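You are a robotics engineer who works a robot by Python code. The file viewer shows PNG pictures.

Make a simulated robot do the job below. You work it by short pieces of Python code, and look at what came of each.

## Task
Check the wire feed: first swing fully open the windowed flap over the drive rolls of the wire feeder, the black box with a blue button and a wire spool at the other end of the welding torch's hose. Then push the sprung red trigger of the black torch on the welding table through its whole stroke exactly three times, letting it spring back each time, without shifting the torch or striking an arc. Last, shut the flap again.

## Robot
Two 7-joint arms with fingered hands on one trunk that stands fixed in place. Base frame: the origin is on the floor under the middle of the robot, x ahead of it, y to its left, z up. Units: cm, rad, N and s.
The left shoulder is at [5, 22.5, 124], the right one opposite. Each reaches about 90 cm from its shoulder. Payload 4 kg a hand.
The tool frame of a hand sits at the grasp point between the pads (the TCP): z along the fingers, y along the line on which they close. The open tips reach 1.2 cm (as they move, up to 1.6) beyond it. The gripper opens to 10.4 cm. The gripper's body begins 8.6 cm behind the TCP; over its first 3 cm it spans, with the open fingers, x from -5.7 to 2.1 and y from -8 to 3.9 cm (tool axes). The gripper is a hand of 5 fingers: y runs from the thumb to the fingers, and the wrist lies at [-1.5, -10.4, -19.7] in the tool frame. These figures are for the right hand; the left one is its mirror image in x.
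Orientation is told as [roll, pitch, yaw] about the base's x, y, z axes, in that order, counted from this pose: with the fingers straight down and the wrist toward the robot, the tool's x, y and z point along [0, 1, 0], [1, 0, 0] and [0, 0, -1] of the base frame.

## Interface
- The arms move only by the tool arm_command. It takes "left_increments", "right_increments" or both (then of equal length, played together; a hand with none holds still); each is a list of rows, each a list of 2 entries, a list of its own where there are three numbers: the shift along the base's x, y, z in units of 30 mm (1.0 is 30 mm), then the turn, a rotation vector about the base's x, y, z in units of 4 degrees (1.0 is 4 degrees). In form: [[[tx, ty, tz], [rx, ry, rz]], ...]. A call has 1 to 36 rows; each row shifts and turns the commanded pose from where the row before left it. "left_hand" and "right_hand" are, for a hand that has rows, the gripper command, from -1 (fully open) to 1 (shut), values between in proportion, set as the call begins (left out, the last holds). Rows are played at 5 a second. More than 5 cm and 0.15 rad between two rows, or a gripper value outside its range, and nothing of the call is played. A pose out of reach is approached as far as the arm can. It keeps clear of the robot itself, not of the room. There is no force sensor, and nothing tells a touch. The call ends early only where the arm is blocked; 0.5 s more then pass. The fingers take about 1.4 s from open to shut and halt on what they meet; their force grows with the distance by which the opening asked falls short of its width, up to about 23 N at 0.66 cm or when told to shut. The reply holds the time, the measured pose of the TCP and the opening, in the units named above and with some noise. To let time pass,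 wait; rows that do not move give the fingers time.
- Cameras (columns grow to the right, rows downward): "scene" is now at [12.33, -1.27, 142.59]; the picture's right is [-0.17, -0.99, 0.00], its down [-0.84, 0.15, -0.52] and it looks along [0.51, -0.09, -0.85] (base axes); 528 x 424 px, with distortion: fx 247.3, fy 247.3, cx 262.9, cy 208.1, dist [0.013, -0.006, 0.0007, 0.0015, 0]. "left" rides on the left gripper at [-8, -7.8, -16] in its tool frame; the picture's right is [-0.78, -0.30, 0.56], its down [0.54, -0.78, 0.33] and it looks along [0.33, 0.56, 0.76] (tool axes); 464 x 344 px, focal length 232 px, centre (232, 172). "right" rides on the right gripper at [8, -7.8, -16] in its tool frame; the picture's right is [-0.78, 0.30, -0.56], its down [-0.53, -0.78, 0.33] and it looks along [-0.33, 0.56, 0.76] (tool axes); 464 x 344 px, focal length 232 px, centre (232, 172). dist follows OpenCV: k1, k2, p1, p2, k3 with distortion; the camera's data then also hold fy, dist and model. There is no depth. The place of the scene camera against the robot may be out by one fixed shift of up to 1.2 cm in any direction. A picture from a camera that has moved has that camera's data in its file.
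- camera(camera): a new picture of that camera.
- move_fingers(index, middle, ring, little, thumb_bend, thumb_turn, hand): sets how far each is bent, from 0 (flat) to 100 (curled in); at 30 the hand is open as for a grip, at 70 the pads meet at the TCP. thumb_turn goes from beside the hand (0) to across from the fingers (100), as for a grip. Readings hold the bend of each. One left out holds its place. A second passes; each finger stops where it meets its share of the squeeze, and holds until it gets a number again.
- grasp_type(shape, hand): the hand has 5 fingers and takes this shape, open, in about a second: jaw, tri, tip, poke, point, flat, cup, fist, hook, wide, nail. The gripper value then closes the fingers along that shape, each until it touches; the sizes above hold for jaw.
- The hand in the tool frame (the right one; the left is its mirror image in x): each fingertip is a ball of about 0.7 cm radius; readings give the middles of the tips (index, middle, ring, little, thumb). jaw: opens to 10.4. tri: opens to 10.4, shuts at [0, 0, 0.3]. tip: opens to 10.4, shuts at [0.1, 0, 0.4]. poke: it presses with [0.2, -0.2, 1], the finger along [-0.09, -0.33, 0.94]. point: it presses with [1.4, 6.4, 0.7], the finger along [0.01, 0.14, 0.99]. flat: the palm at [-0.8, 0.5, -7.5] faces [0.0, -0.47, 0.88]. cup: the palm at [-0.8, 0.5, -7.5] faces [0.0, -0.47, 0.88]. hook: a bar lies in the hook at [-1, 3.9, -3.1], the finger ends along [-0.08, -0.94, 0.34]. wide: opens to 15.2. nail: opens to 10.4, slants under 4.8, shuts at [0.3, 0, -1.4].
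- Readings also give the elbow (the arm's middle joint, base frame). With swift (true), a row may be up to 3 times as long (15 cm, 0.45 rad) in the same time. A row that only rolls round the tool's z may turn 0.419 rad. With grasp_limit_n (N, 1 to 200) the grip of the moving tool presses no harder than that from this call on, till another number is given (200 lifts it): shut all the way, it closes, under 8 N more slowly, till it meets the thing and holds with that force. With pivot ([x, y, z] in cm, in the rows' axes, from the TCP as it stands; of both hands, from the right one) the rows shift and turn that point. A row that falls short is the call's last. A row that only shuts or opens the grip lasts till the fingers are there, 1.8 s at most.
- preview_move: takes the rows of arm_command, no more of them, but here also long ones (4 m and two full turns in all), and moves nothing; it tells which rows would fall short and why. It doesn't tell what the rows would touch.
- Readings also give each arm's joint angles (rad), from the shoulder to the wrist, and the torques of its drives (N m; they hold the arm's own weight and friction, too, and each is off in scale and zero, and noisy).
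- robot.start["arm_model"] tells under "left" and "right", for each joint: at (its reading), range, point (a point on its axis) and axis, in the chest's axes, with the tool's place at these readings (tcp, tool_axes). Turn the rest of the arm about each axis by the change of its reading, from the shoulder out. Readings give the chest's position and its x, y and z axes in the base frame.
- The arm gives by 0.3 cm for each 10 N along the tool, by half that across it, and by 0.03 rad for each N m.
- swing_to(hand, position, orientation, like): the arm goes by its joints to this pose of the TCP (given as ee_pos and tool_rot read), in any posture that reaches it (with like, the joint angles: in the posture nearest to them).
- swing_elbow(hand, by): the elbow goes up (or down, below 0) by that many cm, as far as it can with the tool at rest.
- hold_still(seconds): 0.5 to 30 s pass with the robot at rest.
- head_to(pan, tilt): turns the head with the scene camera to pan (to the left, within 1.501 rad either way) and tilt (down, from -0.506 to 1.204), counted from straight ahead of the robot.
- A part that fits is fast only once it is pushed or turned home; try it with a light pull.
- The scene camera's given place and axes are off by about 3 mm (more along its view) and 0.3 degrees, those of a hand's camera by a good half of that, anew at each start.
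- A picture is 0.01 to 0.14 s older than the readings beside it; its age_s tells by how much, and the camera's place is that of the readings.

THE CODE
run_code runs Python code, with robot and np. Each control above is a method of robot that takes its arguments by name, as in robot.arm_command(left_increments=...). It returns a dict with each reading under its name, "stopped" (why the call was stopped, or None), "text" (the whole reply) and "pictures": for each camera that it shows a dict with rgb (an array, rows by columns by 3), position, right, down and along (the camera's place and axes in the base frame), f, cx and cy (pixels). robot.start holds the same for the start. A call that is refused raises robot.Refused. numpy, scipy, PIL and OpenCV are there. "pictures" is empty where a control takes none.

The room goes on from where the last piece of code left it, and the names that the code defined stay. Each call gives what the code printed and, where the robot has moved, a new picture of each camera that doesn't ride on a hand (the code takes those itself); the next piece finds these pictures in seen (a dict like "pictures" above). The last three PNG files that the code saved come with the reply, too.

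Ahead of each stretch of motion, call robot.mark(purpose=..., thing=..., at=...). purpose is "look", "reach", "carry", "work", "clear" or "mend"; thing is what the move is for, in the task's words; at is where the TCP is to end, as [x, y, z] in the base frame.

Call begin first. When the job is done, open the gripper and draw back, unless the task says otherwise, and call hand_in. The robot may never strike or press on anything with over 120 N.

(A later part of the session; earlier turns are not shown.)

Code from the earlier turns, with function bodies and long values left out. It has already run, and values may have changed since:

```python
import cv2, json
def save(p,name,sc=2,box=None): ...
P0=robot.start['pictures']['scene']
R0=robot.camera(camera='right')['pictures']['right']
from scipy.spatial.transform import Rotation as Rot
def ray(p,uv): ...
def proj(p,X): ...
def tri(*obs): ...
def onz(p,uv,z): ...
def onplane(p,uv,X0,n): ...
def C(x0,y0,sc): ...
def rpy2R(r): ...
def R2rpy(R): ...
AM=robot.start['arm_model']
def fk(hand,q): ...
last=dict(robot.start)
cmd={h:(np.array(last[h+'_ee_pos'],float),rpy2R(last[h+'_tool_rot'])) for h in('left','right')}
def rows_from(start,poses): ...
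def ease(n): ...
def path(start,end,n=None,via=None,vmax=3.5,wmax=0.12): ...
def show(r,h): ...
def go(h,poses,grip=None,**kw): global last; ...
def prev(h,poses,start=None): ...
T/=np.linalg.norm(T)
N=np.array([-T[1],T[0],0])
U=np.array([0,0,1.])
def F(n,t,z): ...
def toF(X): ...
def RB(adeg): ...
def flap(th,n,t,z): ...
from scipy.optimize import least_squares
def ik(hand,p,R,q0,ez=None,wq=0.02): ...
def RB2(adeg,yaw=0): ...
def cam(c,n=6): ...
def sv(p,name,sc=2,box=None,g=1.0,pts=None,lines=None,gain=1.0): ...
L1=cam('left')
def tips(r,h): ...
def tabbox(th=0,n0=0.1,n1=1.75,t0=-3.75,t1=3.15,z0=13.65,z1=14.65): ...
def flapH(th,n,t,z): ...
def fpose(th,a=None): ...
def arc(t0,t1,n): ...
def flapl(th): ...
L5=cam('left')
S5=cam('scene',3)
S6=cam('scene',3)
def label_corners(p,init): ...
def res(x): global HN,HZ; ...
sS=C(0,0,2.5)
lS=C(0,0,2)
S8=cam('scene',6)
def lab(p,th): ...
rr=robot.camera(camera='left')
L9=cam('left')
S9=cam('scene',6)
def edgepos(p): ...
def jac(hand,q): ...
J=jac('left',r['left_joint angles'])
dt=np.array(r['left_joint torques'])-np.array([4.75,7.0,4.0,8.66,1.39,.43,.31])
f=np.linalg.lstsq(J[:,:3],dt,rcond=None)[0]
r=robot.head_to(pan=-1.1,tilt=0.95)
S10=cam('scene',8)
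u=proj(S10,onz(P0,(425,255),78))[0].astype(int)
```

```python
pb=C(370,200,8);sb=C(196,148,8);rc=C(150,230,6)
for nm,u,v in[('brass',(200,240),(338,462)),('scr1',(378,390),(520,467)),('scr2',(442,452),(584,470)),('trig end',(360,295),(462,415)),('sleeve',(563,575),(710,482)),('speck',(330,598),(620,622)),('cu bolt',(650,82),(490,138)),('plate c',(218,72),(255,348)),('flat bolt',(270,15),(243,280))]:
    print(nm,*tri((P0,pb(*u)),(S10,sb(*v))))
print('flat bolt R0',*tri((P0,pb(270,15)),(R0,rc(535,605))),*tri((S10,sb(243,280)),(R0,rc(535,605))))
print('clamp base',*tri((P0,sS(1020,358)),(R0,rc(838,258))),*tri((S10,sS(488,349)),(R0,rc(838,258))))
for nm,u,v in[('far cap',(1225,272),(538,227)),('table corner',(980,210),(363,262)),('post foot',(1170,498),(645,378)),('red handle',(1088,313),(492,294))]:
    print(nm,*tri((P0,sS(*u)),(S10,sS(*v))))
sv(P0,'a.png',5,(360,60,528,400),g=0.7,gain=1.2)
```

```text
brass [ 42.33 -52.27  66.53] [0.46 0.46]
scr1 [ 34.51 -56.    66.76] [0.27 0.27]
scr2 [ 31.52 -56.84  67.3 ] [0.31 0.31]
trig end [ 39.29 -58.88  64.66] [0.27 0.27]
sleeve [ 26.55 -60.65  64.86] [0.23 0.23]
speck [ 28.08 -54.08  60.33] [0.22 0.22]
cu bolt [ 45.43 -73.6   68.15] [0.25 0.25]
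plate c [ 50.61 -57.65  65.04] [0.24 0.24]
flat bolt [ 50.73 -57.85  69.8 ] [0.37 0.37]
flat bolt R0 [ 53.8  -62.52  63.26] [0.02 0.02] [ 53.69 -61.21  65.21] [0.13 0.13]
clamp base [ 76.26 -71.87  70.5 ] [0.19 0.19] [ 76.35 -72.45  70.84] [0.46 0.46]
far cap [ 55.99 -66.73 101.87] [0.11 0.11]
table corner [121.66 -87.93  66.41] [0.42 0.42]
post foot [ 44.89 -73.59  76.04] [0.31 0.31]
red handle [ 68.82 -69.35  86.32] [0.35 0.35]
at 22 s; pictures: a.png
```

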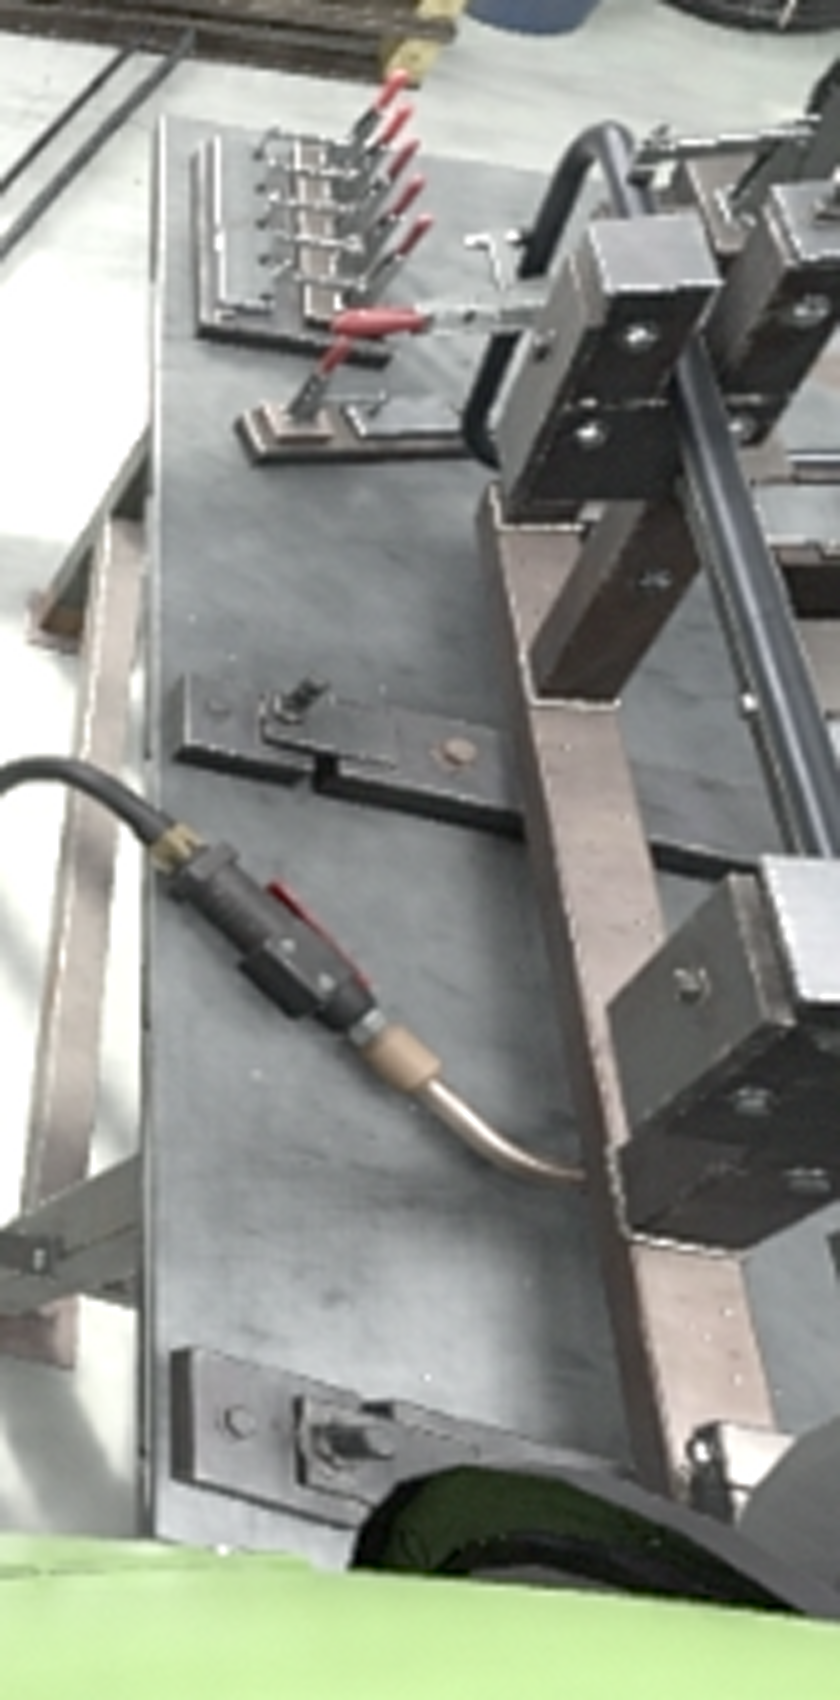

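```python
pc=C(360,60,5)
# extra views of the jig from the left hand camera
sv(L1,'a.png',6,(130,0,350,130),g=0.8);sv(L5,'b.png',6,(130,0,380,130),g=0.8)
for z in(62.5,):
    e0=onz(P0,pc(160,115),z);e1=onz(P0,pc(155,1530),z);print('edge',e0,e1,onz(S10,sS(363,262),z),onz(S10,sb(715,945),z))
E=(e0-e1)/np.linalg.norm(e0-e1);W=np.array([E[1],-E[0],0]);print(E,W)
def toT(X):X=np.array(X)-e1;return np.array([X@E,X@W,X[2]+e1[2]])
for nm,uv,z in[('beam near top',(530,720),76),('beam near top',(625,1240),76),('beam far top',(620,705),76),('post foot L',(625,1240),76),('post foot R',(745,1250),76),('cap far L',(765,858),102),('cap near L',(800,1000),102),('farcap a',(585,222),102),('farcap b',(600,285),102),('farcap c',(722,280),102),('scr1',(287,945),66.8),('trig end',(277,887),65),('neck end',(580,1175),64.5)]:
    X=onz(P0,pc(*uv),z);print(nm,X,toT(X))
```

```text
edge [127.41 -92.2   62.5 ] [  5.18 -35.15  62.5 ] [128.16 -92.6   62.5 ] [ 17.09 -40.23  62.5 ]
[ 0.91 -0.42  0.  ] [-0.42 -0.91  0.  ]
beam near top [ 43.07 -71.57  76.  ] [49.74 16.98 76.  ]
beam near top [ 14.02 -58.    76.  ] [17.67 16.97 76.  ]
beam far top [ 43.14 -77.83  76.  ] [52.45 22.62 76.  ]
post foot L [ 14.02 -58.    76.  ] [17.67 16.97 76.  ]
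post foot R [ 12.58 -63.59  76.  ] [18.74 22.64 76.  ]
cap far L [ 24.27 -48.93 102.  ] [ 23.13   4.42 102.  ]
cap near L [ 19.29 -46.45 102.  ] [ 17.57   4.27 102.  ]
farcap a [ 58.15 -64.55 102.  ] [ 60.44   4.24 102.  ]
farcap b [ 53.6  -62.32 102.  ] [ 55.37   4.14 102.  ]
farcap c [ 52.91 -68.41 102.  ] [ 57.33   9.95 102.  ]
scr1 [ 34.18 -55.74  66.8 ] [34.99  6.39 66.8 ]
trig end [ 38.73 -58.43  65.  ] [40.25  6.91 65.  ]
neck end [ 18.11 -67.46  64.5 ] [25.39 23.81 64.5 ]
at 22 s; pictures: a.png, b.png
```

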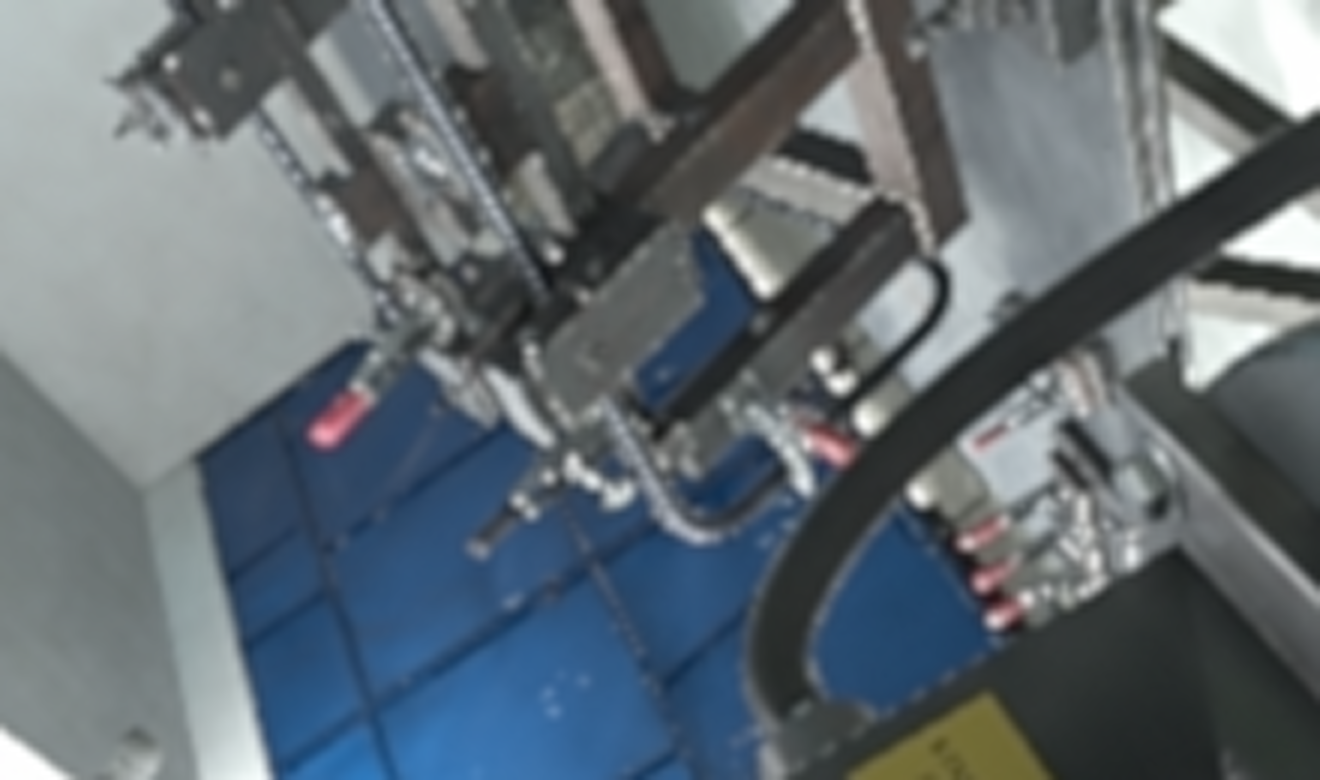

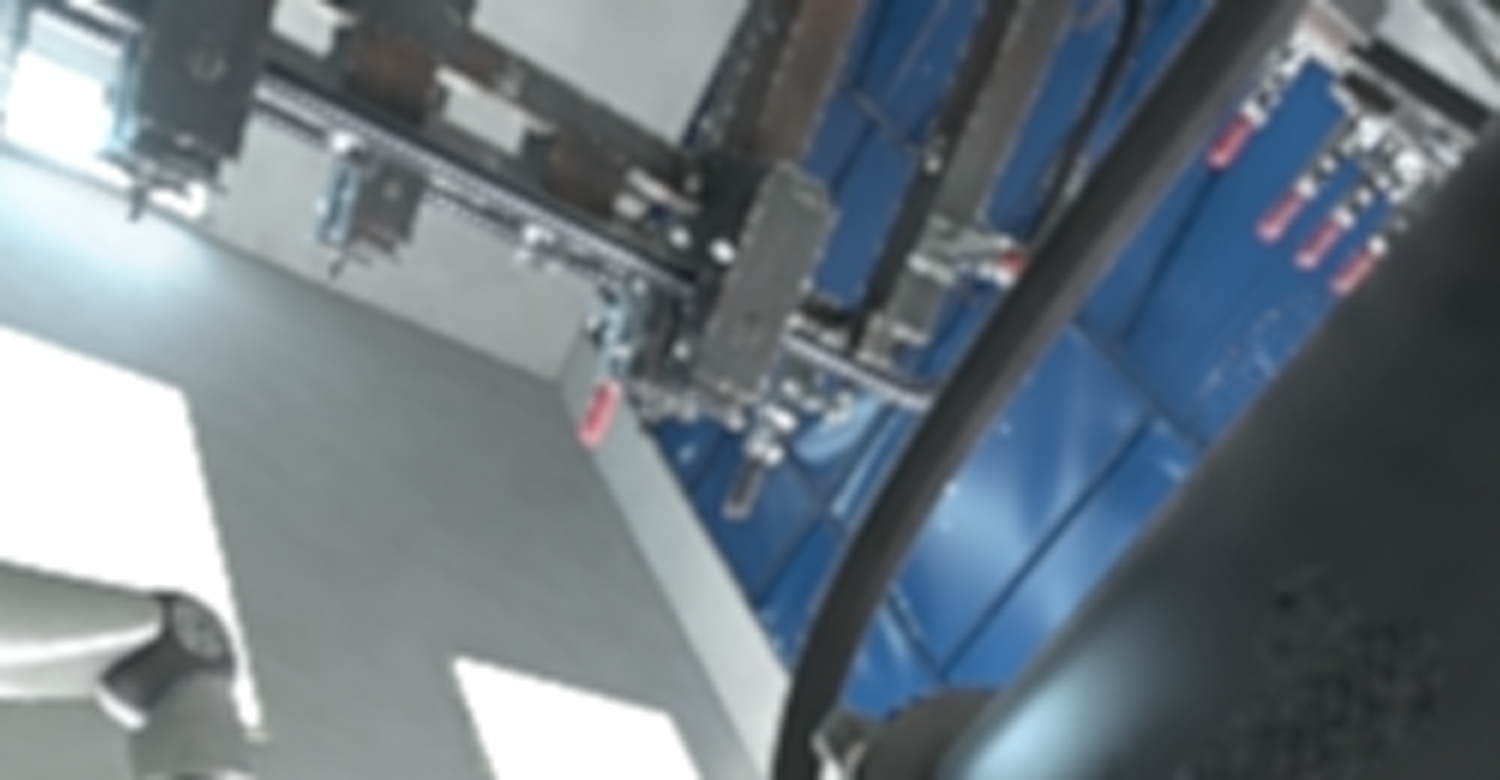

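```python
j1=C(130,0,6);j5=C(130,0,6)
for nm,ob in[('far screw',[(P0,pc(542,347)),(L5,j5(755,325)),(L1,j1(595,360))]),('near screw',[(P0,pc(690,985)),(L5,j5(205,62))]),('far blk bottom near',[(P0,pc(505,515)),(L5,j5(790,165)),(L1,j1(675,225))]),
 ('beam end top',[(P0,pc(490,485)),(L1,j1(930,255))]),('red tip',[(P0,pc(335,325)),(L5,j5(1015,265))]),('clamp5 tip',[(P0,pc(428,218)),(L5,j5(1272,235))]),('clamp1 tip',[(P0,pc(345,340)),(L5,j5(1220,163))])]:
    X,e=tri(*ob);print(nm,X,toT(X),e)
```

```text
far screw [ 55.91 -65.16  96.18] [58.66  5.74 96.18] [0.33 0.08 0.32]
near screw [ 21.83 -49.06  96.41] [20.98  5.56 96.41] [0.33 0.33]
far blk bottom near [ 52.26 -66.98  87.39] [56.13  8.93 87.39] [1.03 0.7  0.45]
beam end top [ 67.14 -88.56  69.4 ] [78.74 22.19 69.4 ] [0.39 0.39]
red tip [ 69.48 -67.51  85.12] [71.95  2.13 85.12] [0.5 0.5]
clamp5 tip [ 91.65 -93.5   75.43] [103.03  16.3   75.43] [0.52 0.52]
clamp1 tip [ 80.22 -80.69  73.85] [87.26  9.52 73.85] [0.4 0.4]
at 22 s; pictures: none, as the robot has not moved
```

```python
def dens(P,n=20):
    P=np.array(P,float);return np.concatenate([P[i]+(P[i+1]-P[i])*np.linspace(0,1,n,endpoint=False)[:,None] for i in range(len(P)-1)])
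hA=[(590,368),(625,378),(655,410),(670,460),(665,520),(652,590),(648,640),(665,672),(700,680),(760,665),(830,630),(870,580),(900,540),(925,533),(960,548),(985,572)]
hR=dens([(135,365),(175,415),(192,470),(180,497),(135,505),(135,522),(200,560),(290,580),(370,592),(400,615),(410,680)],30)
HOSE=[]
for u in hA:
    best=min(((tri((P0,sS(*u)),(R0,lS(*v)))) for v in hR),key=lambda t:t[1][0]);print(u,best[0],best[1][0].round(2));HOSE.append(best[0])
def fromT(e,w,z): return np.array([e1[0],e1[1],0])+e*E+w*W+z*U
def boxd(X,lo,hi): return np.linalg.norm(np.maximum(0,np.maximum(np.array(lo)-X,X-np.array(hi))))
OBS={'nearblk':((17,5,87),(24.5,13,102)),'farblk':((55,5,87),(62,13,102)),'tube':((0,7,93),(80,11,98)),'nearpost':((17,10,69),(24.5,28,90)),'farpost':((55,10,69),(62,28,90)),'beam':((0,21,62),(80,29,70)),'clamp':((5,0,83),(11,12,88))}
def clear(q,hand='right'):
    p,R,pts=fk(hand,q);o={}
    bodies=[('upper',pts[1],pts[3],6.5),('fore',pts[3],pts[5],5.0),('hand',pts[5],p+R@np.array([-1.5,0,-6]),5.5),('cam',p+R@np.array([8,-7.8,-16]),p+R@np.array([8,-7.8,-16]),3)]
    m=(99,None)
    for nm,A,B,rad in bodies:
        for s_ in np.linspace(0,1,12):
            X=A+(B-A)*s_
            for k,(lo,hi) in OBS.items():
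                d=boxd(toT(X),lo,hi)-rad
                if d<m[0]:m=(round(d,1),nm+'-'+k)
            d=boxd(toF(X),(-45,-20,-40),(0,14,28))-rad
            if d<m[0]:m=(round(d,1),nm+'-feeder')
    return m
ax=np.array([42.33-26.55,-52.27+60.65,0]);ax/=np.linalg.norm(ax);print(ax)
def RT(roll,ax=ax,pitch=0):
    y=np.array([ax[1],-ax[0],0]);R=np.stack([ax,y,-U],1)
    return R@Rot.from_euler('y',-np.radians(roll)).as_matrix()@Rot.from_euler('x',-np.radians(pitch)).as_matrix()
G0=np.array([37.3,-56.8,65])
q0=np.array(last['right_joint angles'])
for roll in(15,25,35):
  R=RT(roll);print(roll,R[:,2])
  for ez in(105,112,116):
    q,ea,eb,pts=ik('right',G0,R,q0,ez=ez,wq=0.01);print('  ',ez,q,round(ea,2),pts[3],toT(pts[3]),toT(pts[5]),clear(q))
```

```text
(590, 368) [59.42 -2.27 96.5 ] 0.01
(625, 378) [58.18 -5.69 95.71] 0.02
(655, 410) [56.52 -8.58 92.08] 0.02
(670, 460) [ 55.01 -10.03  84.86] 0.0
(665, 520) [ 58.26 -10.19  66.2 ] 0.0
(652, 590) [55.19 -7.62 49.81] 0.0
(648, 640) [54.99 -6.58 27.76] 0.0
(665, 672) [ 64.4  -12.1  -24.17] 0.0
(700, 680) [ 53.27 -18.01   1.18] 0.09
(760, 665) [ 54.1  -32.36   2.09] 0.12
(830, 630) [ 57.37 -48.84   8.73] 0.0
(870, 580) [ 58.39 -51.78  31.65] 0.01
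(900, 540) [ 56.28 -50.17  51.82] 0.04
(925, 533) [ 52.83 -49.94  60.02] 0.01
(960, 548) [ 48.34 -52.27  62.4 ] 0.28
(985, 572) [ 47.99 -59.53  52.27] 1.39
[0.88 0.47 0.  ]
15 [-0.23 -0.12 -0.97]
   105 [ 0.21  1.02 -0.88  1.37  0.29 -1.16  1.68] 0.0 [ 10.36 -51.48 105.  ] [ 11.6   12.61 105.  ] [32.13 -3.17 84.43] (np.float64(-5.0), 'fore-nearblk')
   112 [ 0.88  1.08 -1.91  1.37  0.54 -1.02  2.05] 0.0 [ 18.62 -52.5  112.  ] [ 19.51  10.04 112.  ] [32.13 -3.17 84.43] (np.float64(-5.0), 'fore-nearblk')
   116 [ 1.26  0.92 -2.57  1.37  0.7  -0.86  2.32] 0.0 [ 25.59 -49.64 115.72] [ 24.63   4.49 115.72] [32.13 -3.17 84.43] (np.float64(-0.1), 'fore-nearblk')
25 [-0.37 -0.2  -0.91]
   105 [ 0.41  0.98 -1.11  1.28  0.36 -1.29  1.62] 0.0 [ 14.21 -50.49 105.  ] [ 14.67  10.08 105.  ] [34.13 -5.82 83.5 ] (np.float64(-5.0), 'fore-nearblk')
   112 [ 1.03  0.96 -2.12  1.28  0.72 -1.1   1.96] 0.0 [ 22.85 -50.19 112.  ] [ 22.38   6.15 112.  ] [34.13 -5.82 83.5 ] (np.float64(-1.7), 'fore-nearblk')
   116 [ 1.25  0.82 -2.57  1.28  0.9  -0.95  2.12] 0.01 [ 27.76 -47.46 114.61] [ 25.67   1.61 114.61] [34.12 -5.82 83.51] (np.float64(2.5), 'fore-nearblk')
35 [-0.51 -0.27 -0.82]
   105 [ 0.59  0.9  -1.36  1.16  0.46 -1.39  1.57] 0.0 [ 18.3 -48.8 105. ] [ 17.66   6.82 105.  ] [36.   -8.3  82.01] (np.float64(-4.1), 'fore-nearblk')
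   112 [ 1.14  0.78 -2.4   1.16  0.97 -1.12  1.89] 0.0 [ 27.8  -46.28 112.  ] [ 25.21   0.52 112.  ] [36.   -8.3  82.01] (np.float64(3.0), 'fore-nearblk')
   116 [ 1.21  0.72 -2.57  1.16  1.07 -1.05  1.93] 0.03 [ 29.58 -44.9  112.9 ] [ 26.24  -1.48 112.9 ] [35.99 -8.29 82.04] (np.float64(4.7), 'fore-nearblk')
at 22 s; pictures: none, as the robot has not moved
```

```python
rng=np.random.default_rng(0);rg=np.array(AM['right']['range'])
def ikE(p,R,q0,elb,w=0.05):
    def f(q):
        pp,RR,pts=fk('right',q);return np.concatenate([pp-p,Rot.from_matrix(RR@R.T).as_rotvec()*30,w*(pts[3]-elb)*0.1,0.002*(q-q0)])
    s=least_squares(f,np.clip(q0,rg[:,0]+1e-3,rg[:,1]-1e-3),bounds=(rg[:,0],rg[:,1]));pp,RR,pts=fk('right',s.x)
    return s.x,np.linalg.norm(pp-p),pts
HP=dens([HOSE[i] for i in(0,1,2,3,4,5)],6);HP2=dens([[57,-51,35],HOSE[12],HOSE[13],[48,-50.5,64]],6)
for roll in(0,12,25):
  R=RT(roll);print('roll',roll)
  for elb in([10,-22,90],[10,-30,90],[10,-38,92]):
    q,ea,pts=ikE(G0,R,np.array([0.2,0.3,0,1.3,-0.5,-1,1.5]),np.array(elb));print('  ',q,round(ea,2),pts[3],toT(pts[5]),clear(q))
for roll in(12,25):
  R=RT(roll)
  for hov in([3,6,12],[5,10,14],[2,4,9]):
    H=G0+np.array(hov);qh,ea,pts=ikE(H,R,np.array([0.2,0.3,0,1.3,-0.5,-1,1.5]),np.array([8,-28,90]))
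    print(roll,hov,qh,pts[3])
    tr=[q0+(qh-q0)*s_ for s_ in np.linspace(0,1,11)]
    print('   ',[clear(q)[0] for q in tr]);print('   ',[tuple(fk('right',q)[0].round(0)) for q in tr[::2]])
    print('    hose',[round(min(np.linalg.norm(HP-x,axis=1).min() for x in[fk('right',q)[0],fk('right',q)[0]+fk('right',q)[1]@np.array([8,-7.8,-16]),fk('right',q)[2][5]]),0) for q in tr])
```

```text
roll 0
   [ 0.13 -0.04  0.92  1.44 -0.27 -0.86  0.24] 0.0 [ 10.63 -22.72  89.4 ] [29.03  0.95 84.72] (np.float64(1.0), 'hand-nearblk')
   [-0.01  0.09  0.7   1.44 -0.21 -0.9   0.49] 0.0 [  6.25 -26.92  89.24] [29.03  0.95 84.72] (np.float64(-1.0), 'fore-clamp')
   [-0.17  0.35  0.36  1.44 -0.1  -0.95  0.89] 0.0 [  1.45 -35.3   91.55] [29.03  0.95 84.72] (np.float64(-4.4), 'fore-clamp')
roll 12
   [ 0.14 -0.01  0.8   1.39 -0.55 -0.93  0.39] 0.0 [ 11.43 -23.41  89.55] [31.51 -2.35 84.6 ] (np.float64(4.1), 'fore-clamp')
   [ 0.02  0.14  0.56  1.39 -0.43 -1.03  0.61] 0.0 [  7.39 -28.42  89.53] [31.51 -2.35 84.6 ] (np.float64(0.3), 'fore-clamp')
   [-0.09  0.41  0.22  1.39 -0.23 -1.13  0.94] 0.0 [  3.95 -36.78  92.  ] [31.52 -2.35 84.6 ] (np.float64(-3.7), 'fore-clamp')
roll 25
   [ 0.19  0.02  0.69  1.28 -0.8  -1.04  0.51] 0.0 [ 12.95 -24.4   89.91] [34.13 -5.82 83.51] (np.float64(5.8), 'fore-clamp')
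   [ 0.08  0.19  0.42  1.28 -0.61 -1.17  0.69] 0.0 [  9.57 -29.8   90.02] [34.13 -5.82 83.5 ] (np.float64(1.2), 'upper-clamp')
   [ 0.01  0.44  0.07  1.28 -0.33 -1.3   0.95] 0.0 [  7.45 -37.59  92.45] [34.13 -5.82 83.5 ] (np.float64(-2.8), 'fore-clamp')
12 [3, 6, 12] [ 0.03  0.14  0.41  1.77 -0.43 -1.44  0.59] [  7.88 -28.01  89.5 ]
    [np.float64(12.8), np.float64(10.2), np.float64(8.5), np.float64(7.6), np.float64(7.7), np.float64(7.9), np.float64(7.9), np.float64(7.1), np.float64(3.9), np.float64(2.3), np.float64(3.0)]
    [(np.float64(57.0), np.float64(-17.0), np.float64(119.0)), (np.float64(62.0), np.float64(-13.0), np.float64(118.0)), (np.float64(66.0), np.float64(-15.0), np.float64(115.0)), (np.float64(67.0), np.float64(-24.0), np.float64(106.0)), (np.float64(60.0), np.float64(-37.0), np.float64(92.0)), (np.float64(40.0), np.float64(-51.0), np.float64(77.0))]
    hose [np.float64(26.0), np.float64(25.0), np.float64(24.0), np.float64(23.0), np.float64(23.0), np.float64(22.0), np.float64(23.0), np.float64(24.0), np.float64(24.0), np.float64(26.0), np.float64(31.0)]
12 [5, 10, 14] [ 0.06  0.15  0.28  1.81 -0.46 -1.56  0.67] [  8.92 -28.33  89.65]
    [np.float64(12.8), np.float64(10.2), np.float64(8.3), np.float64(7.1), np.float64(7.2), np.float64(7.9), np.float64(7.9), np.float64(7.6), np.float64(4.2), np.float64(2.6), np.float64(2.6)]
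    [(np.float64(57.0), np.float64(-17.0), np.float64(119.0)), (np.float64(61.0), np.float64(-13.0), np.float64(117.0)), (np.float64(65.0), np.float64(-15.0), np.float64(114.0)), (np.float64(65.0), np.float64(-22.0), np.float64(106.0)), (np.float64(60.0), np.float64(-34.0), np.float64(93.0)), (np.float64(42.0), np.float64(-47.0), np.float64(79.0))]
    hose [np.float64(26.0), np.float64(24.0), np.float64(23.0), np.float64(22.0), np.float64(21.0), np.float64(20.0), np.float64(21.0), np.float64(22.0), np.float64(22.0), np.float64(22.0), np.float64(27.0)]
12 [2, 4, 9] [ 0.02  0.12  0.47  1.69 -0.42 -1.33  0.57] [  7.36 -27.74  89.41]
    [np.float64(12.8), np.float64(10.3), np.float64(8.6), np.float64(7.7), np.float64(7.9), np.float64(7.9), np.float64(8.0), np.float64(6.9), np.float64(3.8), np.float64(2.3), np.float64(2.8)]
    [(np.float64(57.0), np.float64(-17.0), np.float64(119.0)), (np.float64(62.0), np.float64(-13.0), np.float64(119.0)), (np.float64(67.0), np.float64(-15.0), np.float64(115.0)), (np.float64(68.0), np.float64(-25.0), np.float64(106.0)), (np.float64(61.0), np.float64(-39.0), np.float64(90.0)), (np.float64(39.0), np.float64(-53.0), np.float64(74.0))]
    hose [np.float64(26.0), np.float64(25.0), np.float64(24.0), np.float64(24.0), np.float64(23.0), np.float64(23.0), np.float64(24.0), np.float64(26.0), np.float64(25.0), np.float64(27.0), np.float64(32.0)]
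25 [3, 6, 12] [ 0.1   0.16  0.3   1.66 -0.6  -1.56  0.56] [ 10.39 -28.8   89.93]
    [np.float64(12.8), np.float64(10.7), np.float64(9.2), np.float64(8.5), np.float64(8.9), np.float64(8.0), np.float64(7.9), np.float64(7.9), np.float64(4.7), np.float64(2.9), np.float64(2.2)]
    [(np.float64(57.0), np.float64(-17.0), np.float64(119.0)), (np.float64(63.0), np.float64(-15.0), np.float64(118.0)), (np.float64(67.0), np.float64(-18.0), np.float64(114.0)), (np.float64(67.0), np.float64(-27.0), np.float64(105.0)), (np.float64(60.0), np.float64(-39.0), np.float64(91.0)), (np.float64(40.0), np.float64(-51.0), np.float64(77.0))]
    hose [np.float64(26.0), np.float64(25.0), np.float64(24.0), np.float64(24.0), np.float64(23.0), np.float64(23.0), np.float64(24.0), np.float64(23.0), np.float64(22.0), np.float64(24.0), np.float64(28.0)]
25 [5, 10, 14] [ 0.14  0.17  0.18  1.69 -0.61 -1.68  0.62] [ 11.8  -28.77  90.18]
    [np.float64(12.8), np.float64(10.6), np.float64(9.0), np.float64(8.2), np.float64(8.5), np.float64(8.3), np.float64(8.1), np.float64(8.2), np.float64(5.5), np.float64(3.5), np.float64(2.5)]
    [(np.float64(57.0), np.float64(-17.0), np.float64(119.0)), (np.float64(62.0), np.float64(-15.0), np.float64(117.0)), (np.float64(66.0), np.float64(-17.0), np.float64(113.0)), (np.float64(66.0), np.float64(-25.0), np.float64(105.0)), (np.float64(59.0), np.float64(-36.0), np.float64(92.0)), (np.float64(42.0), np.float64(-47.0), np.float64(79.0))]
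    hose [np.float64(26.0), np.float64(25.0), np.float64(24.0), np.float64(23.0), np.float64(22.0), np.float64(22.0), np.float64(23.0), np.float64(22.0), np.float64(20.0), np.float64(21.0), np.float64(24.0)]
25 [2, 4, 9] [ 0.08  0.16  0.36  1.58 -0.6  -1.45  0.57] [  9.72 -28.7   89.82]
    [np.float64(12.8), np.float64(10.7), np.float64(9.3), np.float64(8.6), np.float64(9.1), np.float64(7.9), np.float64(7.8), np.float64(7.8), np.float64(4.4), np.float64(2.6), np.float64(2.3)]
    [(np.float64(57.0), np.float64(-17.0), np.float64(119.0)), (np.float64(63.0), np.float64(-15.0), np.float64(118.0)), (np.float64(68.0), np.float64(-18.0), np.float64(114.0)), (np.float64(69.0), np.float64(-28.0), np.float64(104.0)), (np.float64(60.0), np.float64(-41.0), np.float64(89.0)), (np.float64(39.0), np.float64(-53.0), np.float64(74.0))]
    hose [np.float64(26.0), np.float64(25.0), np.float64(25.0), np.float64(24.0), np.float64(24.0), np.float64(24.0), np.float64(26.0), np.float64(24.0), np.float64(23.0), np.float64(25.0), np.float64(30.0)]
at 22 s; pictures: none, as the robot has not moved
```

```python
for nm,u,v in[('spool hub',sS(472,100),lS(291,8)),('spool win corner',sS(585,187),lS(445,140)),('spool win',sS(617,108),lS(425,72))]:
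    X,e=tri((P0,u),(R0,v));print(nm,X,toF(X),e)
cl=[[fromT(e,w,z) for e,w,z in[(5,0,85),(11,0,85),(11,12,85),(5,12,85),(5,0,85)]],[fromT(e,w,z) for e,w,z in[(17,5,102),(24.5,5,102),(24.5,13,102),(17,13,102),(17,5,102),(17,5,87),(24.5,5,87)]],[fromT(0,9,95),fromT(40,9,95),fromT(80,9,95)]]
sv(P0,'a.png',4,(340,100,528,400),g=0.7,lines=cl)
Rh=RT(22);H1=G0+np.array([5,10,14.])
qh,ea,pts=ikE(H1,Rh,np.array([0.2,0.3,0,1.3,-0.5,-1,1.5]),np.array([12,-24,90]));print(qh,pts[3])
for s_ in np.linspace(0,1,11):
    q=q0+(qh-q0)*s_;p,R,pts=fk('right',q)
    P=[p+R@np.array(v) for v in([0,7,0],[0,-7,0],[8,-7.8,-16],[0,7,-8],[-5,7,-3])]
    print(round(s_,1),p,'maxT',max(toF(x)[1] for x in P).round(1),'n',min(toF(x)[0] for x in P).round(1),'maxW',max(toT(x)[1] for x in P).round(1),'elb',pts[3],clear(q))
print('cam at hover',H1+Rh@np.array([8,-7.8,-16]))
pv=dict(position=H1+Rh@np.array([8,-7.8,-16]),right=Rh@np.array([-.78,.3,-.56]),down=Rh@np.array([-.53,-.78,.33]),along=Rh@np.array([-.33,.56,.76]),f=232,cx=232,cy=172)
print(proj(pv,[G0,[42.3,-52.3,65],[18,-67.5,64.5],H1,H1+Rh@np.array([0,6,0]),H1+Rh@np.array([0,-6,0])]))
```

```text
spool hub [ 84.95   5.16 109.99] [-27.26  -2.89  22.49] [0.78 0.78]
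spool win corner [156.79 -10.86  58.42] [-99.21  12.65 -29.08] [2.22 2.22]
spool win [ 83.33  -7.49 111.73] [-31.09 -15.06  24.23] [2.58 2.58]
[ 0.16  0.03  0.33  1.72 -0.7  -1.57  0.51] [ 12.44 -24.15  89.78]
0.0 [ 57.45 -16.6  119.26] maxT -30.5 n -19.9 maxW -35.7 elb [ 31.16 -45.43 128.41] (np.float64(12.8), 'hand-feeder')
0.1 [ 60.09 -14.35 119.26] maxT -27.6 n -21.1 maxW -38.7 elb [ 33.08 -43.49 124.59] (np.float64(10.5), 'hand-feeder')
0.2 [ 62.49 -13.06 119.14] maxT -25.5 n -22.4 maxW -40.9 elb [ 34.24 -41.48 120.28] (np.float64(8.9), 'hand-feeder')
0.3 [ 64.69 -13.18 118.51] maxT -25.1 n -24.1 maxW -42.1 elb [ 34.54 -39.43 115.65] (np.float64(8.1), 'hand-feeder')
0.4 [ 66.59 -14.98 116.9 ] maxT -26.6 n -26.3 maxW -41.3 elb [ 33.93 -37.33 110.88] (np.float64(7.9), 'hand-feeder')
0.5 [ 67.84 -18.47 113.82] maxT -28.8 n -28.4 maxW -37.6 elb [ 32.38 -35.2  106.16] (np.float64(9.2), 'hand-feeder')
0.6 [ 67.88 -23.42 108.95] maxT -31.2 n -30.4 maxW -32.0 elb [ 29.9  -33.04 101.69] (np.float64(10.3), 'cam-feeder')
0.7 [ 65.94 -29.39 102.33] maxT -34.7 n -31.2 maxW -24.9 elb [ 26.56 -30.86  97.64] (np.float64(10.9), 'upper-clamp')
0.8 [ 61.3  -35.73  94.45] maxT -39.5 n -29.5 maxW -16.5 elb [ 22.44 -28.65  94.21] (np.float64(8.2), 'upper-clamp')
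0.9 [ 53.44 -41.76  86.25] maxT -45.4 n -24.6 maxW -7.4 elb [ 17.68 -26.41  91.55] (np.float64(7.2), 'upper-clamp')
1.0 [ 42.3 -46.8  79. ] maxT -52.5 n -17.7 maxW 1.9 elb [ 12.44 -24.15  89.78] (np.float64(7.0), 'upper-clamp')
cam at hover [ 50.49 -33.62  90.84]
[[199.3  207.02]
 [166.12 192.13]
 [259.56 259.45]
 [227.4  213.59]
 [246.62 159.19]
 [200.01 291.11]]
at 22 s; pictures: a.png
```

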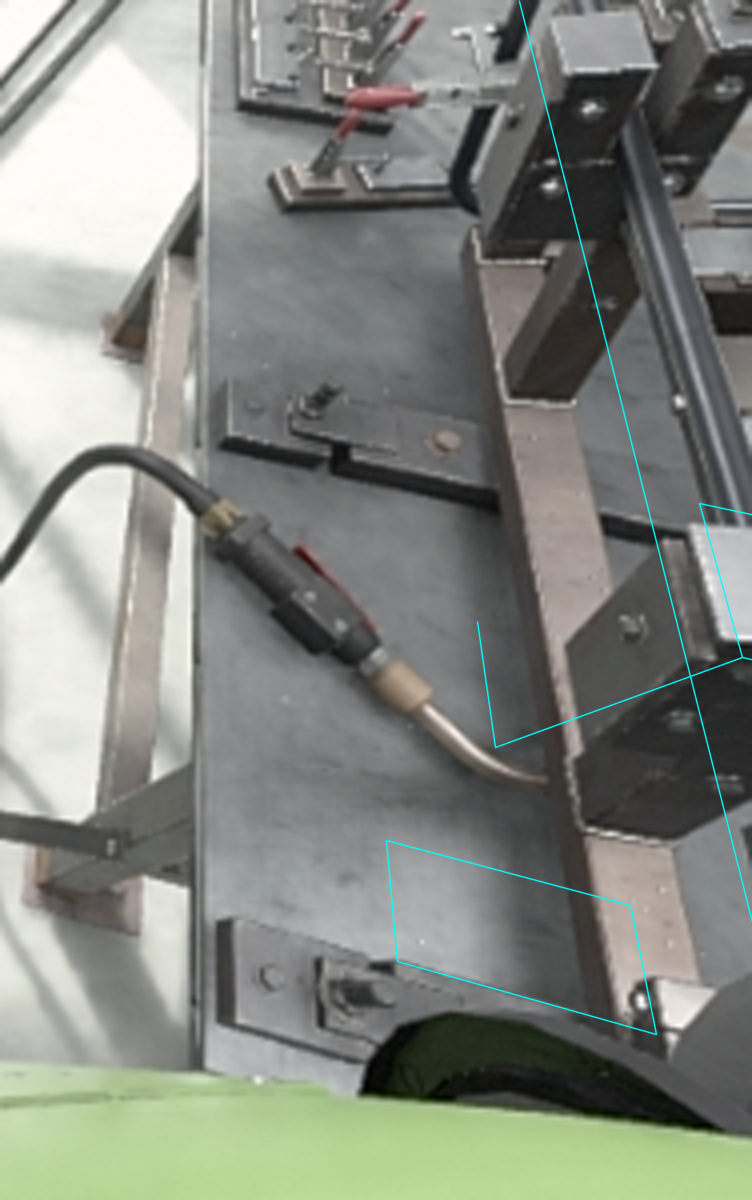

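```python
fr=[(P0,sS(*u)) for u in[(603,0),(627,50),(634,110),(620,170),(592,218)]]+[(R0,lS(*u)) for u in[(478,0),(473,80),(442,160),(400,203),(350,216),(290,186)]]
def rs(x):
    return [np.hypot(*(toF(onplane(p,u,F(x[0],0,0),N))[1:]-x[1:3]))-x[3] for p,u in fr]+[(x[1]+2.9)*.3,(x[2]-22.5)*.3]
s_=least_squares(rs,[-28,-3,22,20]);print(s_.x,s_.fun)
n0,tc,zc,rad=s_.x
circ=lambda n:[F(n,tc+rad*np.cos(a_),zc+rad*np.sin(a_)) for a_ in np.linspace(1.6,5.2,40)]
sv(R0,'a.png',3,(80,0,330,140),g=.7,lines=[circ(n0),circ(n0-12)]);sv(P0,'b.png',5,(150,0,300,120),g=.7,lines=[circ(n0),circ(n0-12)])
def spoold(X):
    n,t,z=toF(X);return np.hypot(max(0,np.hypot(t-tc,z-zc)-rad),max(0,n-n0,n0-14-n))
def sweep(qa,qb):
    for s_ in np.linspace(0,1,11):
        q=qa+(qb-qa)*s_;p,R,pts=fk('right',q)
        P=[p+R@np.array(v) for v in([1,7,1],[0,-7,1],[8,-7.8,-16],[2.4,7.4,-6],[-5,7,-3])]
        print(round(s_,1),p,'spool',[round(float(spoold(x)),1) for x in P],'elb',pts[3],clear(q))
del OBS['clamp']
sweep(q0,qh)
```

```text
[-26.85  -3.25  24.28  16.85] [-0.38  0.05 -0.21 -0.81 -0.45 -0.1   0.44  0.5   0.37  0.41  0.17 -0.11  0.54]
0.0 [ 57.45 -16.6  119.26] spool [14.5, 28.1, 32.3, 15.5, 18.4] elb [ 31.16 -45.43 128.41] (np.float64(12.8), 'hand-feeder')
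0.1 [ 60.09 -14.35 119.26] spool [11.3, 24.8, 31.3, 13.5, 15.3] elb [ 33.08 -43.49 124.59] (np.float64(10.5), 'hand-feeder')
0.2 [ 62.49 -13.06 119.14] spool [8.9, 22.0, 30.1, 12.0, 13.3] elb [ 34.24 -41.48 120.28] (np.float64(8.9), 'hand-feeder')
0.3 [ 64.69 -13.18 118.51] spool [7.0, 19.5, 28.3, 10.7, 12.6] elb [ 34.54 -39.43 115.65] (np.float64(8.1), 'hand-feeder')
0.4 [ 66.59 -14.98 116.9 ] spool [6.6, 17.5, 26.0, 10.0, 13.4] elb [ 33.93 -37.33 110.88] (np.float64(7.9), 'hand-feeder')
0.5 [ 67.84 -18.47 113.82] spool [9.1, 17.0, 23.2, 11.0, 16.1] elb [ 32.38 -35.2  106.16] (np.float64(9.2), 'hand-feeder')
0.6 [ 67.88 -23.42 108.95] spool [14.5, 19.1, 20.7, 14.7, 21.1] elb [ 29.9  -33.04 101.69] (np.float64(10.3), 'cam-feeder')
0.7 [ 65.94 -29.39 102.33] spool [22.9, 24.7, 19.9, 21.2, 28.5] elb [ 26.56 -30.86  97.64] (np.float64(11.4), 'upper-nearblk')
0.8 [ 61.3  -35.73  94.45] spool [34.0, 33.5, 22.6, 30.6, 38.2] elb [ 22.44 -28.65  94.21] (np.float64(12.1), 'upper-nearblk')
0.9 [ 53.44 -41.76  86.25] spool [46.8, 44.6, 29.3, 42.2, 49.4] elb [ 17.68 -26.41  91.55] (np.float64(13.4), 'upper-tube')
1.0 [ 42.3 -46.8  79. ] spool [60.6, 57.2, 39.5, 55.1, 61.6] elb [ 12.44 -24.15  89.78] (np.float64(9.6), 'hand-tube')
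at 22 s; pictures: a.png, b.png
```

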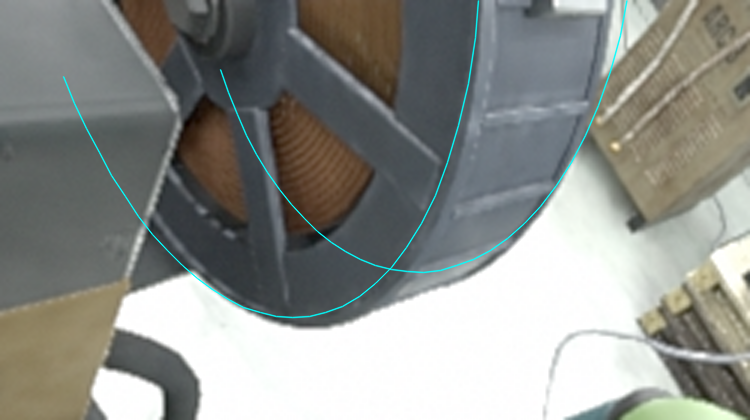

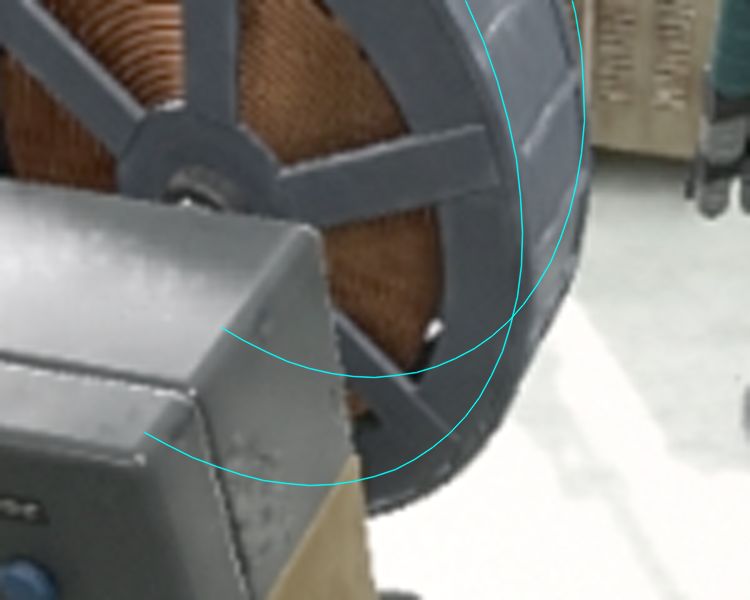

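```python
def go2(pl,pr,**kw):
    global last
    r=robot.arm_command(left_increments=rows_from(cmd['left'],pl),right_increments=rows_from(cmd['right'],pr),**kw);last=r
    cmd['left']=pl[-1];cmd['right']=pr[-1];show(r,'left');show(r,'right');return r
M1=(np.array([52,-28,112.]),rpy2R([0,0,-0.35]))
pr=path(cmd['right'],M1,n=6)
pl=[fpose(71.5-2.0*s_,-38.45+1.4*s_) for s_ in ease(6)]
qm,ea,eb,pts=ik('right',*M1,q0);print(qm,pts[3],clear(qm));sweep(qm,qh)
prev('right',pr)
robot.mark(purpose='reach',thing='red trigger of the black torch',at=[float(v) for v in G0])
r=go2(pl,pr)
R1=cam('right');sv(R1,'a.png',2.5,g=.8)
sweep(np.array(r['right_joint angles']),qh)
```

```text
[ 1.61  1.08 -1.38  2.09  1.07 -1.61  1.3 ] [ 23.19 -52.45 125.16] (np.float64(16.5), 'upper-nearblk')
0.0 [ 52. -28. 112.] spool [26.6, 35.4, 33.2, 25.6, 32.3] elb [ 23.19 -52.45 125.16] (np.float64(16.5), 'upper-nearblk')
0.1 [ 55.91 -25.21 113.57] spool [21.4, 31.0, 31.7, 21.4, 27.4] elb [ 26.15 -50.42 122.54] (np.float64(14.1), 'upper-nearblk')
0.2 [ 59.18 -22.91 114.94] spool [17.4, 27.0, 30.5, 18.6, 23.9] elb [ 28.41 -48.14 119.12] (np.float64(11.0), 'upper-nearblk')
0.3 [ 61.87 -21.77 115.78] spool [15.2, 23.8, 29.0, 17.1, 22.0] elb [ 29.8  -45.64 115.11] (np.float64(8.1), 'upper-nearblk')
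0.4 [ 64.01 -22.26 115.6 ] spool [14.9, 21.6, 27.2, 16.8, 22.0] elb [ 30.2  -42.94 110.72] (np.float64(5.8), 'upper-nearblk')
0.5 [ 65.45 -24.53 113.84] spool [16.8, 21.0, 25.1, 18.0, 23.7] elb [ 29.57 -40.08 106.2 ] (np.float64(5.1), 'upper-nearblk')
0.6 [ 65.76 -28.39 110.04] spool [20.8, 22.8, 23.1, 20.9, 27.3] elb [ 27.88 -37.08 101.79] (np.float64(6.3), 'upper-nearblk')
0.7 [ 64.27 -33.31 104.06] spool [27.4, 27.5, 22.3, 25.9, 33.0] elb [ 25.19 -33.97  97.73] (np.float64(8.0), 'upper-nearblk')
0.8 [ 60.21 -38.55  96.22] spool [36.6, 35.2, 24.3, 33.5, 40.9] elb [ 21.62 -30.76  94.25] (np.float64(9.9), 'upper-nearblk')
0.9 [ 52.96 -43.3   87.43] spool [47.9, 45.3, 30.1, 43.3, 50.5] elb [ 17.3  -27.48  91.55] (np.float64(12.4), 'upper-tube')
1.0 [ 42.3 -46.8  79. ] spool [60.6, 57.2, 39.5, 55.1, 61.6] elb [ 12.44 -24.15  89.78] (np.float64(9.6), 'hand-tube')
every row is in reach
right fingertips at the last pose, as now bent (base frame): [[57.8, -29.4, 111.7], [57.3, -31.1, 111.6], [56.7, -32.7, 111.9], [56.0, -34.0, 113.8], [46.6, -26.0, 111.8]]
t 23.4 stopped None
  ee_pos [48.98, 24.64, 91.77]
  tool_rot [2.217, 0.001, -2.004]
  finger_gap 6.19
  bend [46.0, 100.0, 100.0, 100.0, 47.0, 100.0]
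  fingertips [[-0.08, 3.82, 0.4], [0.86, -0.3, -5.87], [2.44, -0.43, -6.63], [3.65, -0.56, -7.1], [0.04, -4.15, 0.32]]
  joint angles [0.009, 0.44, -0.045, 1.258, -0.546, 1.471, -0.819]
  joint torques [5.42, 6.05, 4.15, 9.15, 1.45, 0.62, 0.27]
  elbow [7.24, 37.21, 92.09]
  err [ 0.05 -0.04  0.02] [ 0.06 -0.   -0.06]
t 23.4 stopped None
  ee_pos [51.88, -28.11, 111.89]
  tool_rot [-0.001, 0.003, -0.35]
  finger_gap 10.34
  bend [30.0, 30.0, 30.0, 30.0, 30.0, 97.0]
  fingertips [[0.57, 5.74, 0.25], [-1.15, 5.87, 0.38], [-2.78, 5.92, 0.1], [-4.26, 5.7, -1.97], [-0.03, -5.92, 0.14]]
  joint angles [1.611, 1.082, -1.374, 2.089, 1.075, -1.606, 1.297]
  joint torques [13.35, -0.27, 5.57, 0.24, -0.43, 0.05, 0.12]
  elbow [23.26, -52.47, 125.13]
  err [-0.12 -0.11 -0.11] [0.01 0.18 0.  ]
0.0 [ 52.   -28.07 111.93] spool [26.7, 35.5, 33.2, 25.6, 32.3] elb [ 23.13 -52.48 125.12] (np.float64(16.4), 'upper-nearblk')
0.1 [ 55.91 -25.29 113.5 ] spool [21.4, 31.0, 31.7, 21.4, 27.4] elb [ 26.1  -50.46 122.5 ] (np.float64(14.0), 'upper-nearblk')
0.2 [ 59.19 -22.99 114.87] spool [17.5, 27.0, 30.4, 18.6, 23.9] elb [ 28.36 -48.18 119.09] (np.float64(11.0), 'upper-nearblk')
0.3 [ 61.88 -21.85 115.7 ] spool [15.2, 23.8, 29.0, 17.1, 22.1] elb [ 29.75 -45.67 115.08] (np.float64(8.0), 'upper-nearblk')
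0.4 [ 64.02 -22.34 115.53] spool [15.0, 21.7, 27.2, 16.9, 22.0] elb [ 30.16 -42.97 110.7 ] (np.float64(5.7), 'upper-nearblk')
0.5 [ 65.45 -24.6  113.77] spool [16.8, 21.1, 25.1, 18.1, 23.7] elb [ 29.53 -40.11 106.18] (np.float64(5.1), 'upper-nearblk')
0.6 [ 65.76 -28.44 109.99] spool [20.8, 22.8, 23.1, 21.0, 27.4] elb [ 27.85 -37.11 101.78] (np.float64(6.3), 'upper-nearblk')
0.7 [ 64.26 -33.35 104.01] spool [27.4, 27.6, 22.3, 25.9, 33.1] elb [ 25.17 -33.99  97.72] (np.float64(8.0), 'upper-nearblk')
0.8 [ 60.2  -38.58  96.2 ] spool [36.6, 35.2, 24.4, 33.5, 40.9] elb [ 21.6  -30.78  94.25] (np.float64(9.9), 'upper-nearblk')
0.9 [ 52.95 -43.31  87.42] spool [47.9, 45.4, 30.1, 43.4, 50.5] elb [ 17.29 -27.49  91.55] (np.float64(12.4), 'upper-tube')
1.0 [ 42.3 -46.8  79. ] spool [60.6, 57.2, 39.5, 55.1, 61.6] elb [ 12.44 -24.15  89.78] (np.float64(9.6), 'hand-tube')
at 23 s; pictures: scene, a.png
```

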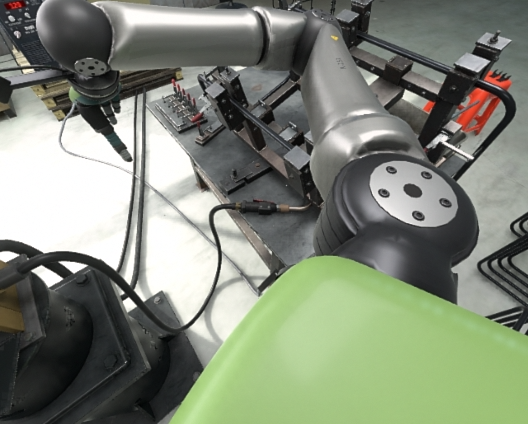

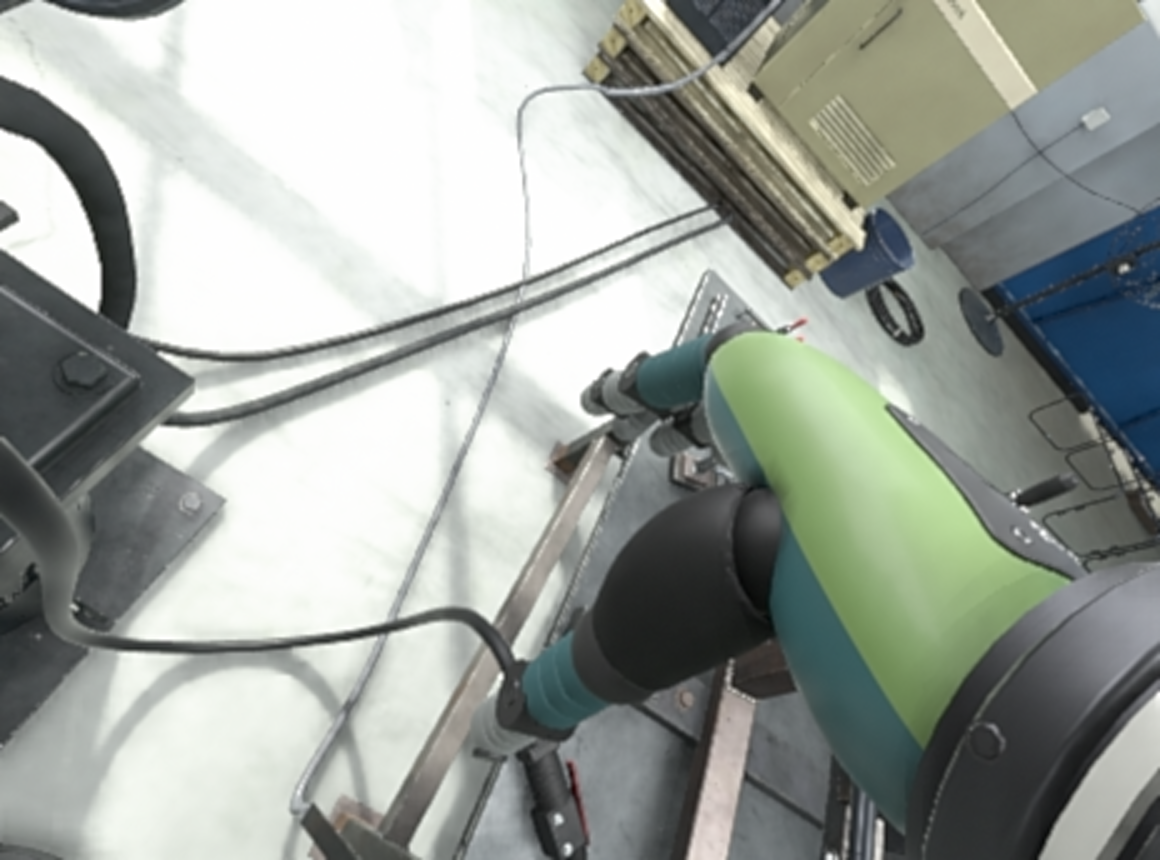

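```python
S11=cam('scene',6)
sv(R1,'a.png',12,(190,270,260,344),g=.6,gain=1.2)
sv(S11,'b.png',6,(190,110,350,260),g=.7,lines=[[fromT(e,w,z) for e,w,z in[(17,5,102),(24.5,5,102),(24.5,13,102),(17,13,102),(17,5,102),(17,5,87),(24.5,5,87)]]])
r1=C(0,0,2.5)
for nm,u,v,w in[('scr1',(378,390),(520,467),(559,819)),('scr2',(442,452),(584,470),(567,850)),('trig end',(360,295),(462,415),(573,764)),('cu bolt',(650,82),(490,138),(686,697))]:
    print(nm,*tri((P0,pb(*u)),(S10,sb(*v)),(R1,r1(*w))))
```

```text
scr1 [ 34.73 -56.59  66.1 ] [0.35 0.23 0.24]
scr2 [ 31.87 -57.78  66.08] [0.36 0.28 0.16]
trig end [ 39.5  -59.43  64.16] [0.39 0.22 0.32]
cu bolt [ 46.53 -75.85  65.93] [0.36 0.23 0.28]
at 23 s; pictures: a.png, b.png
```

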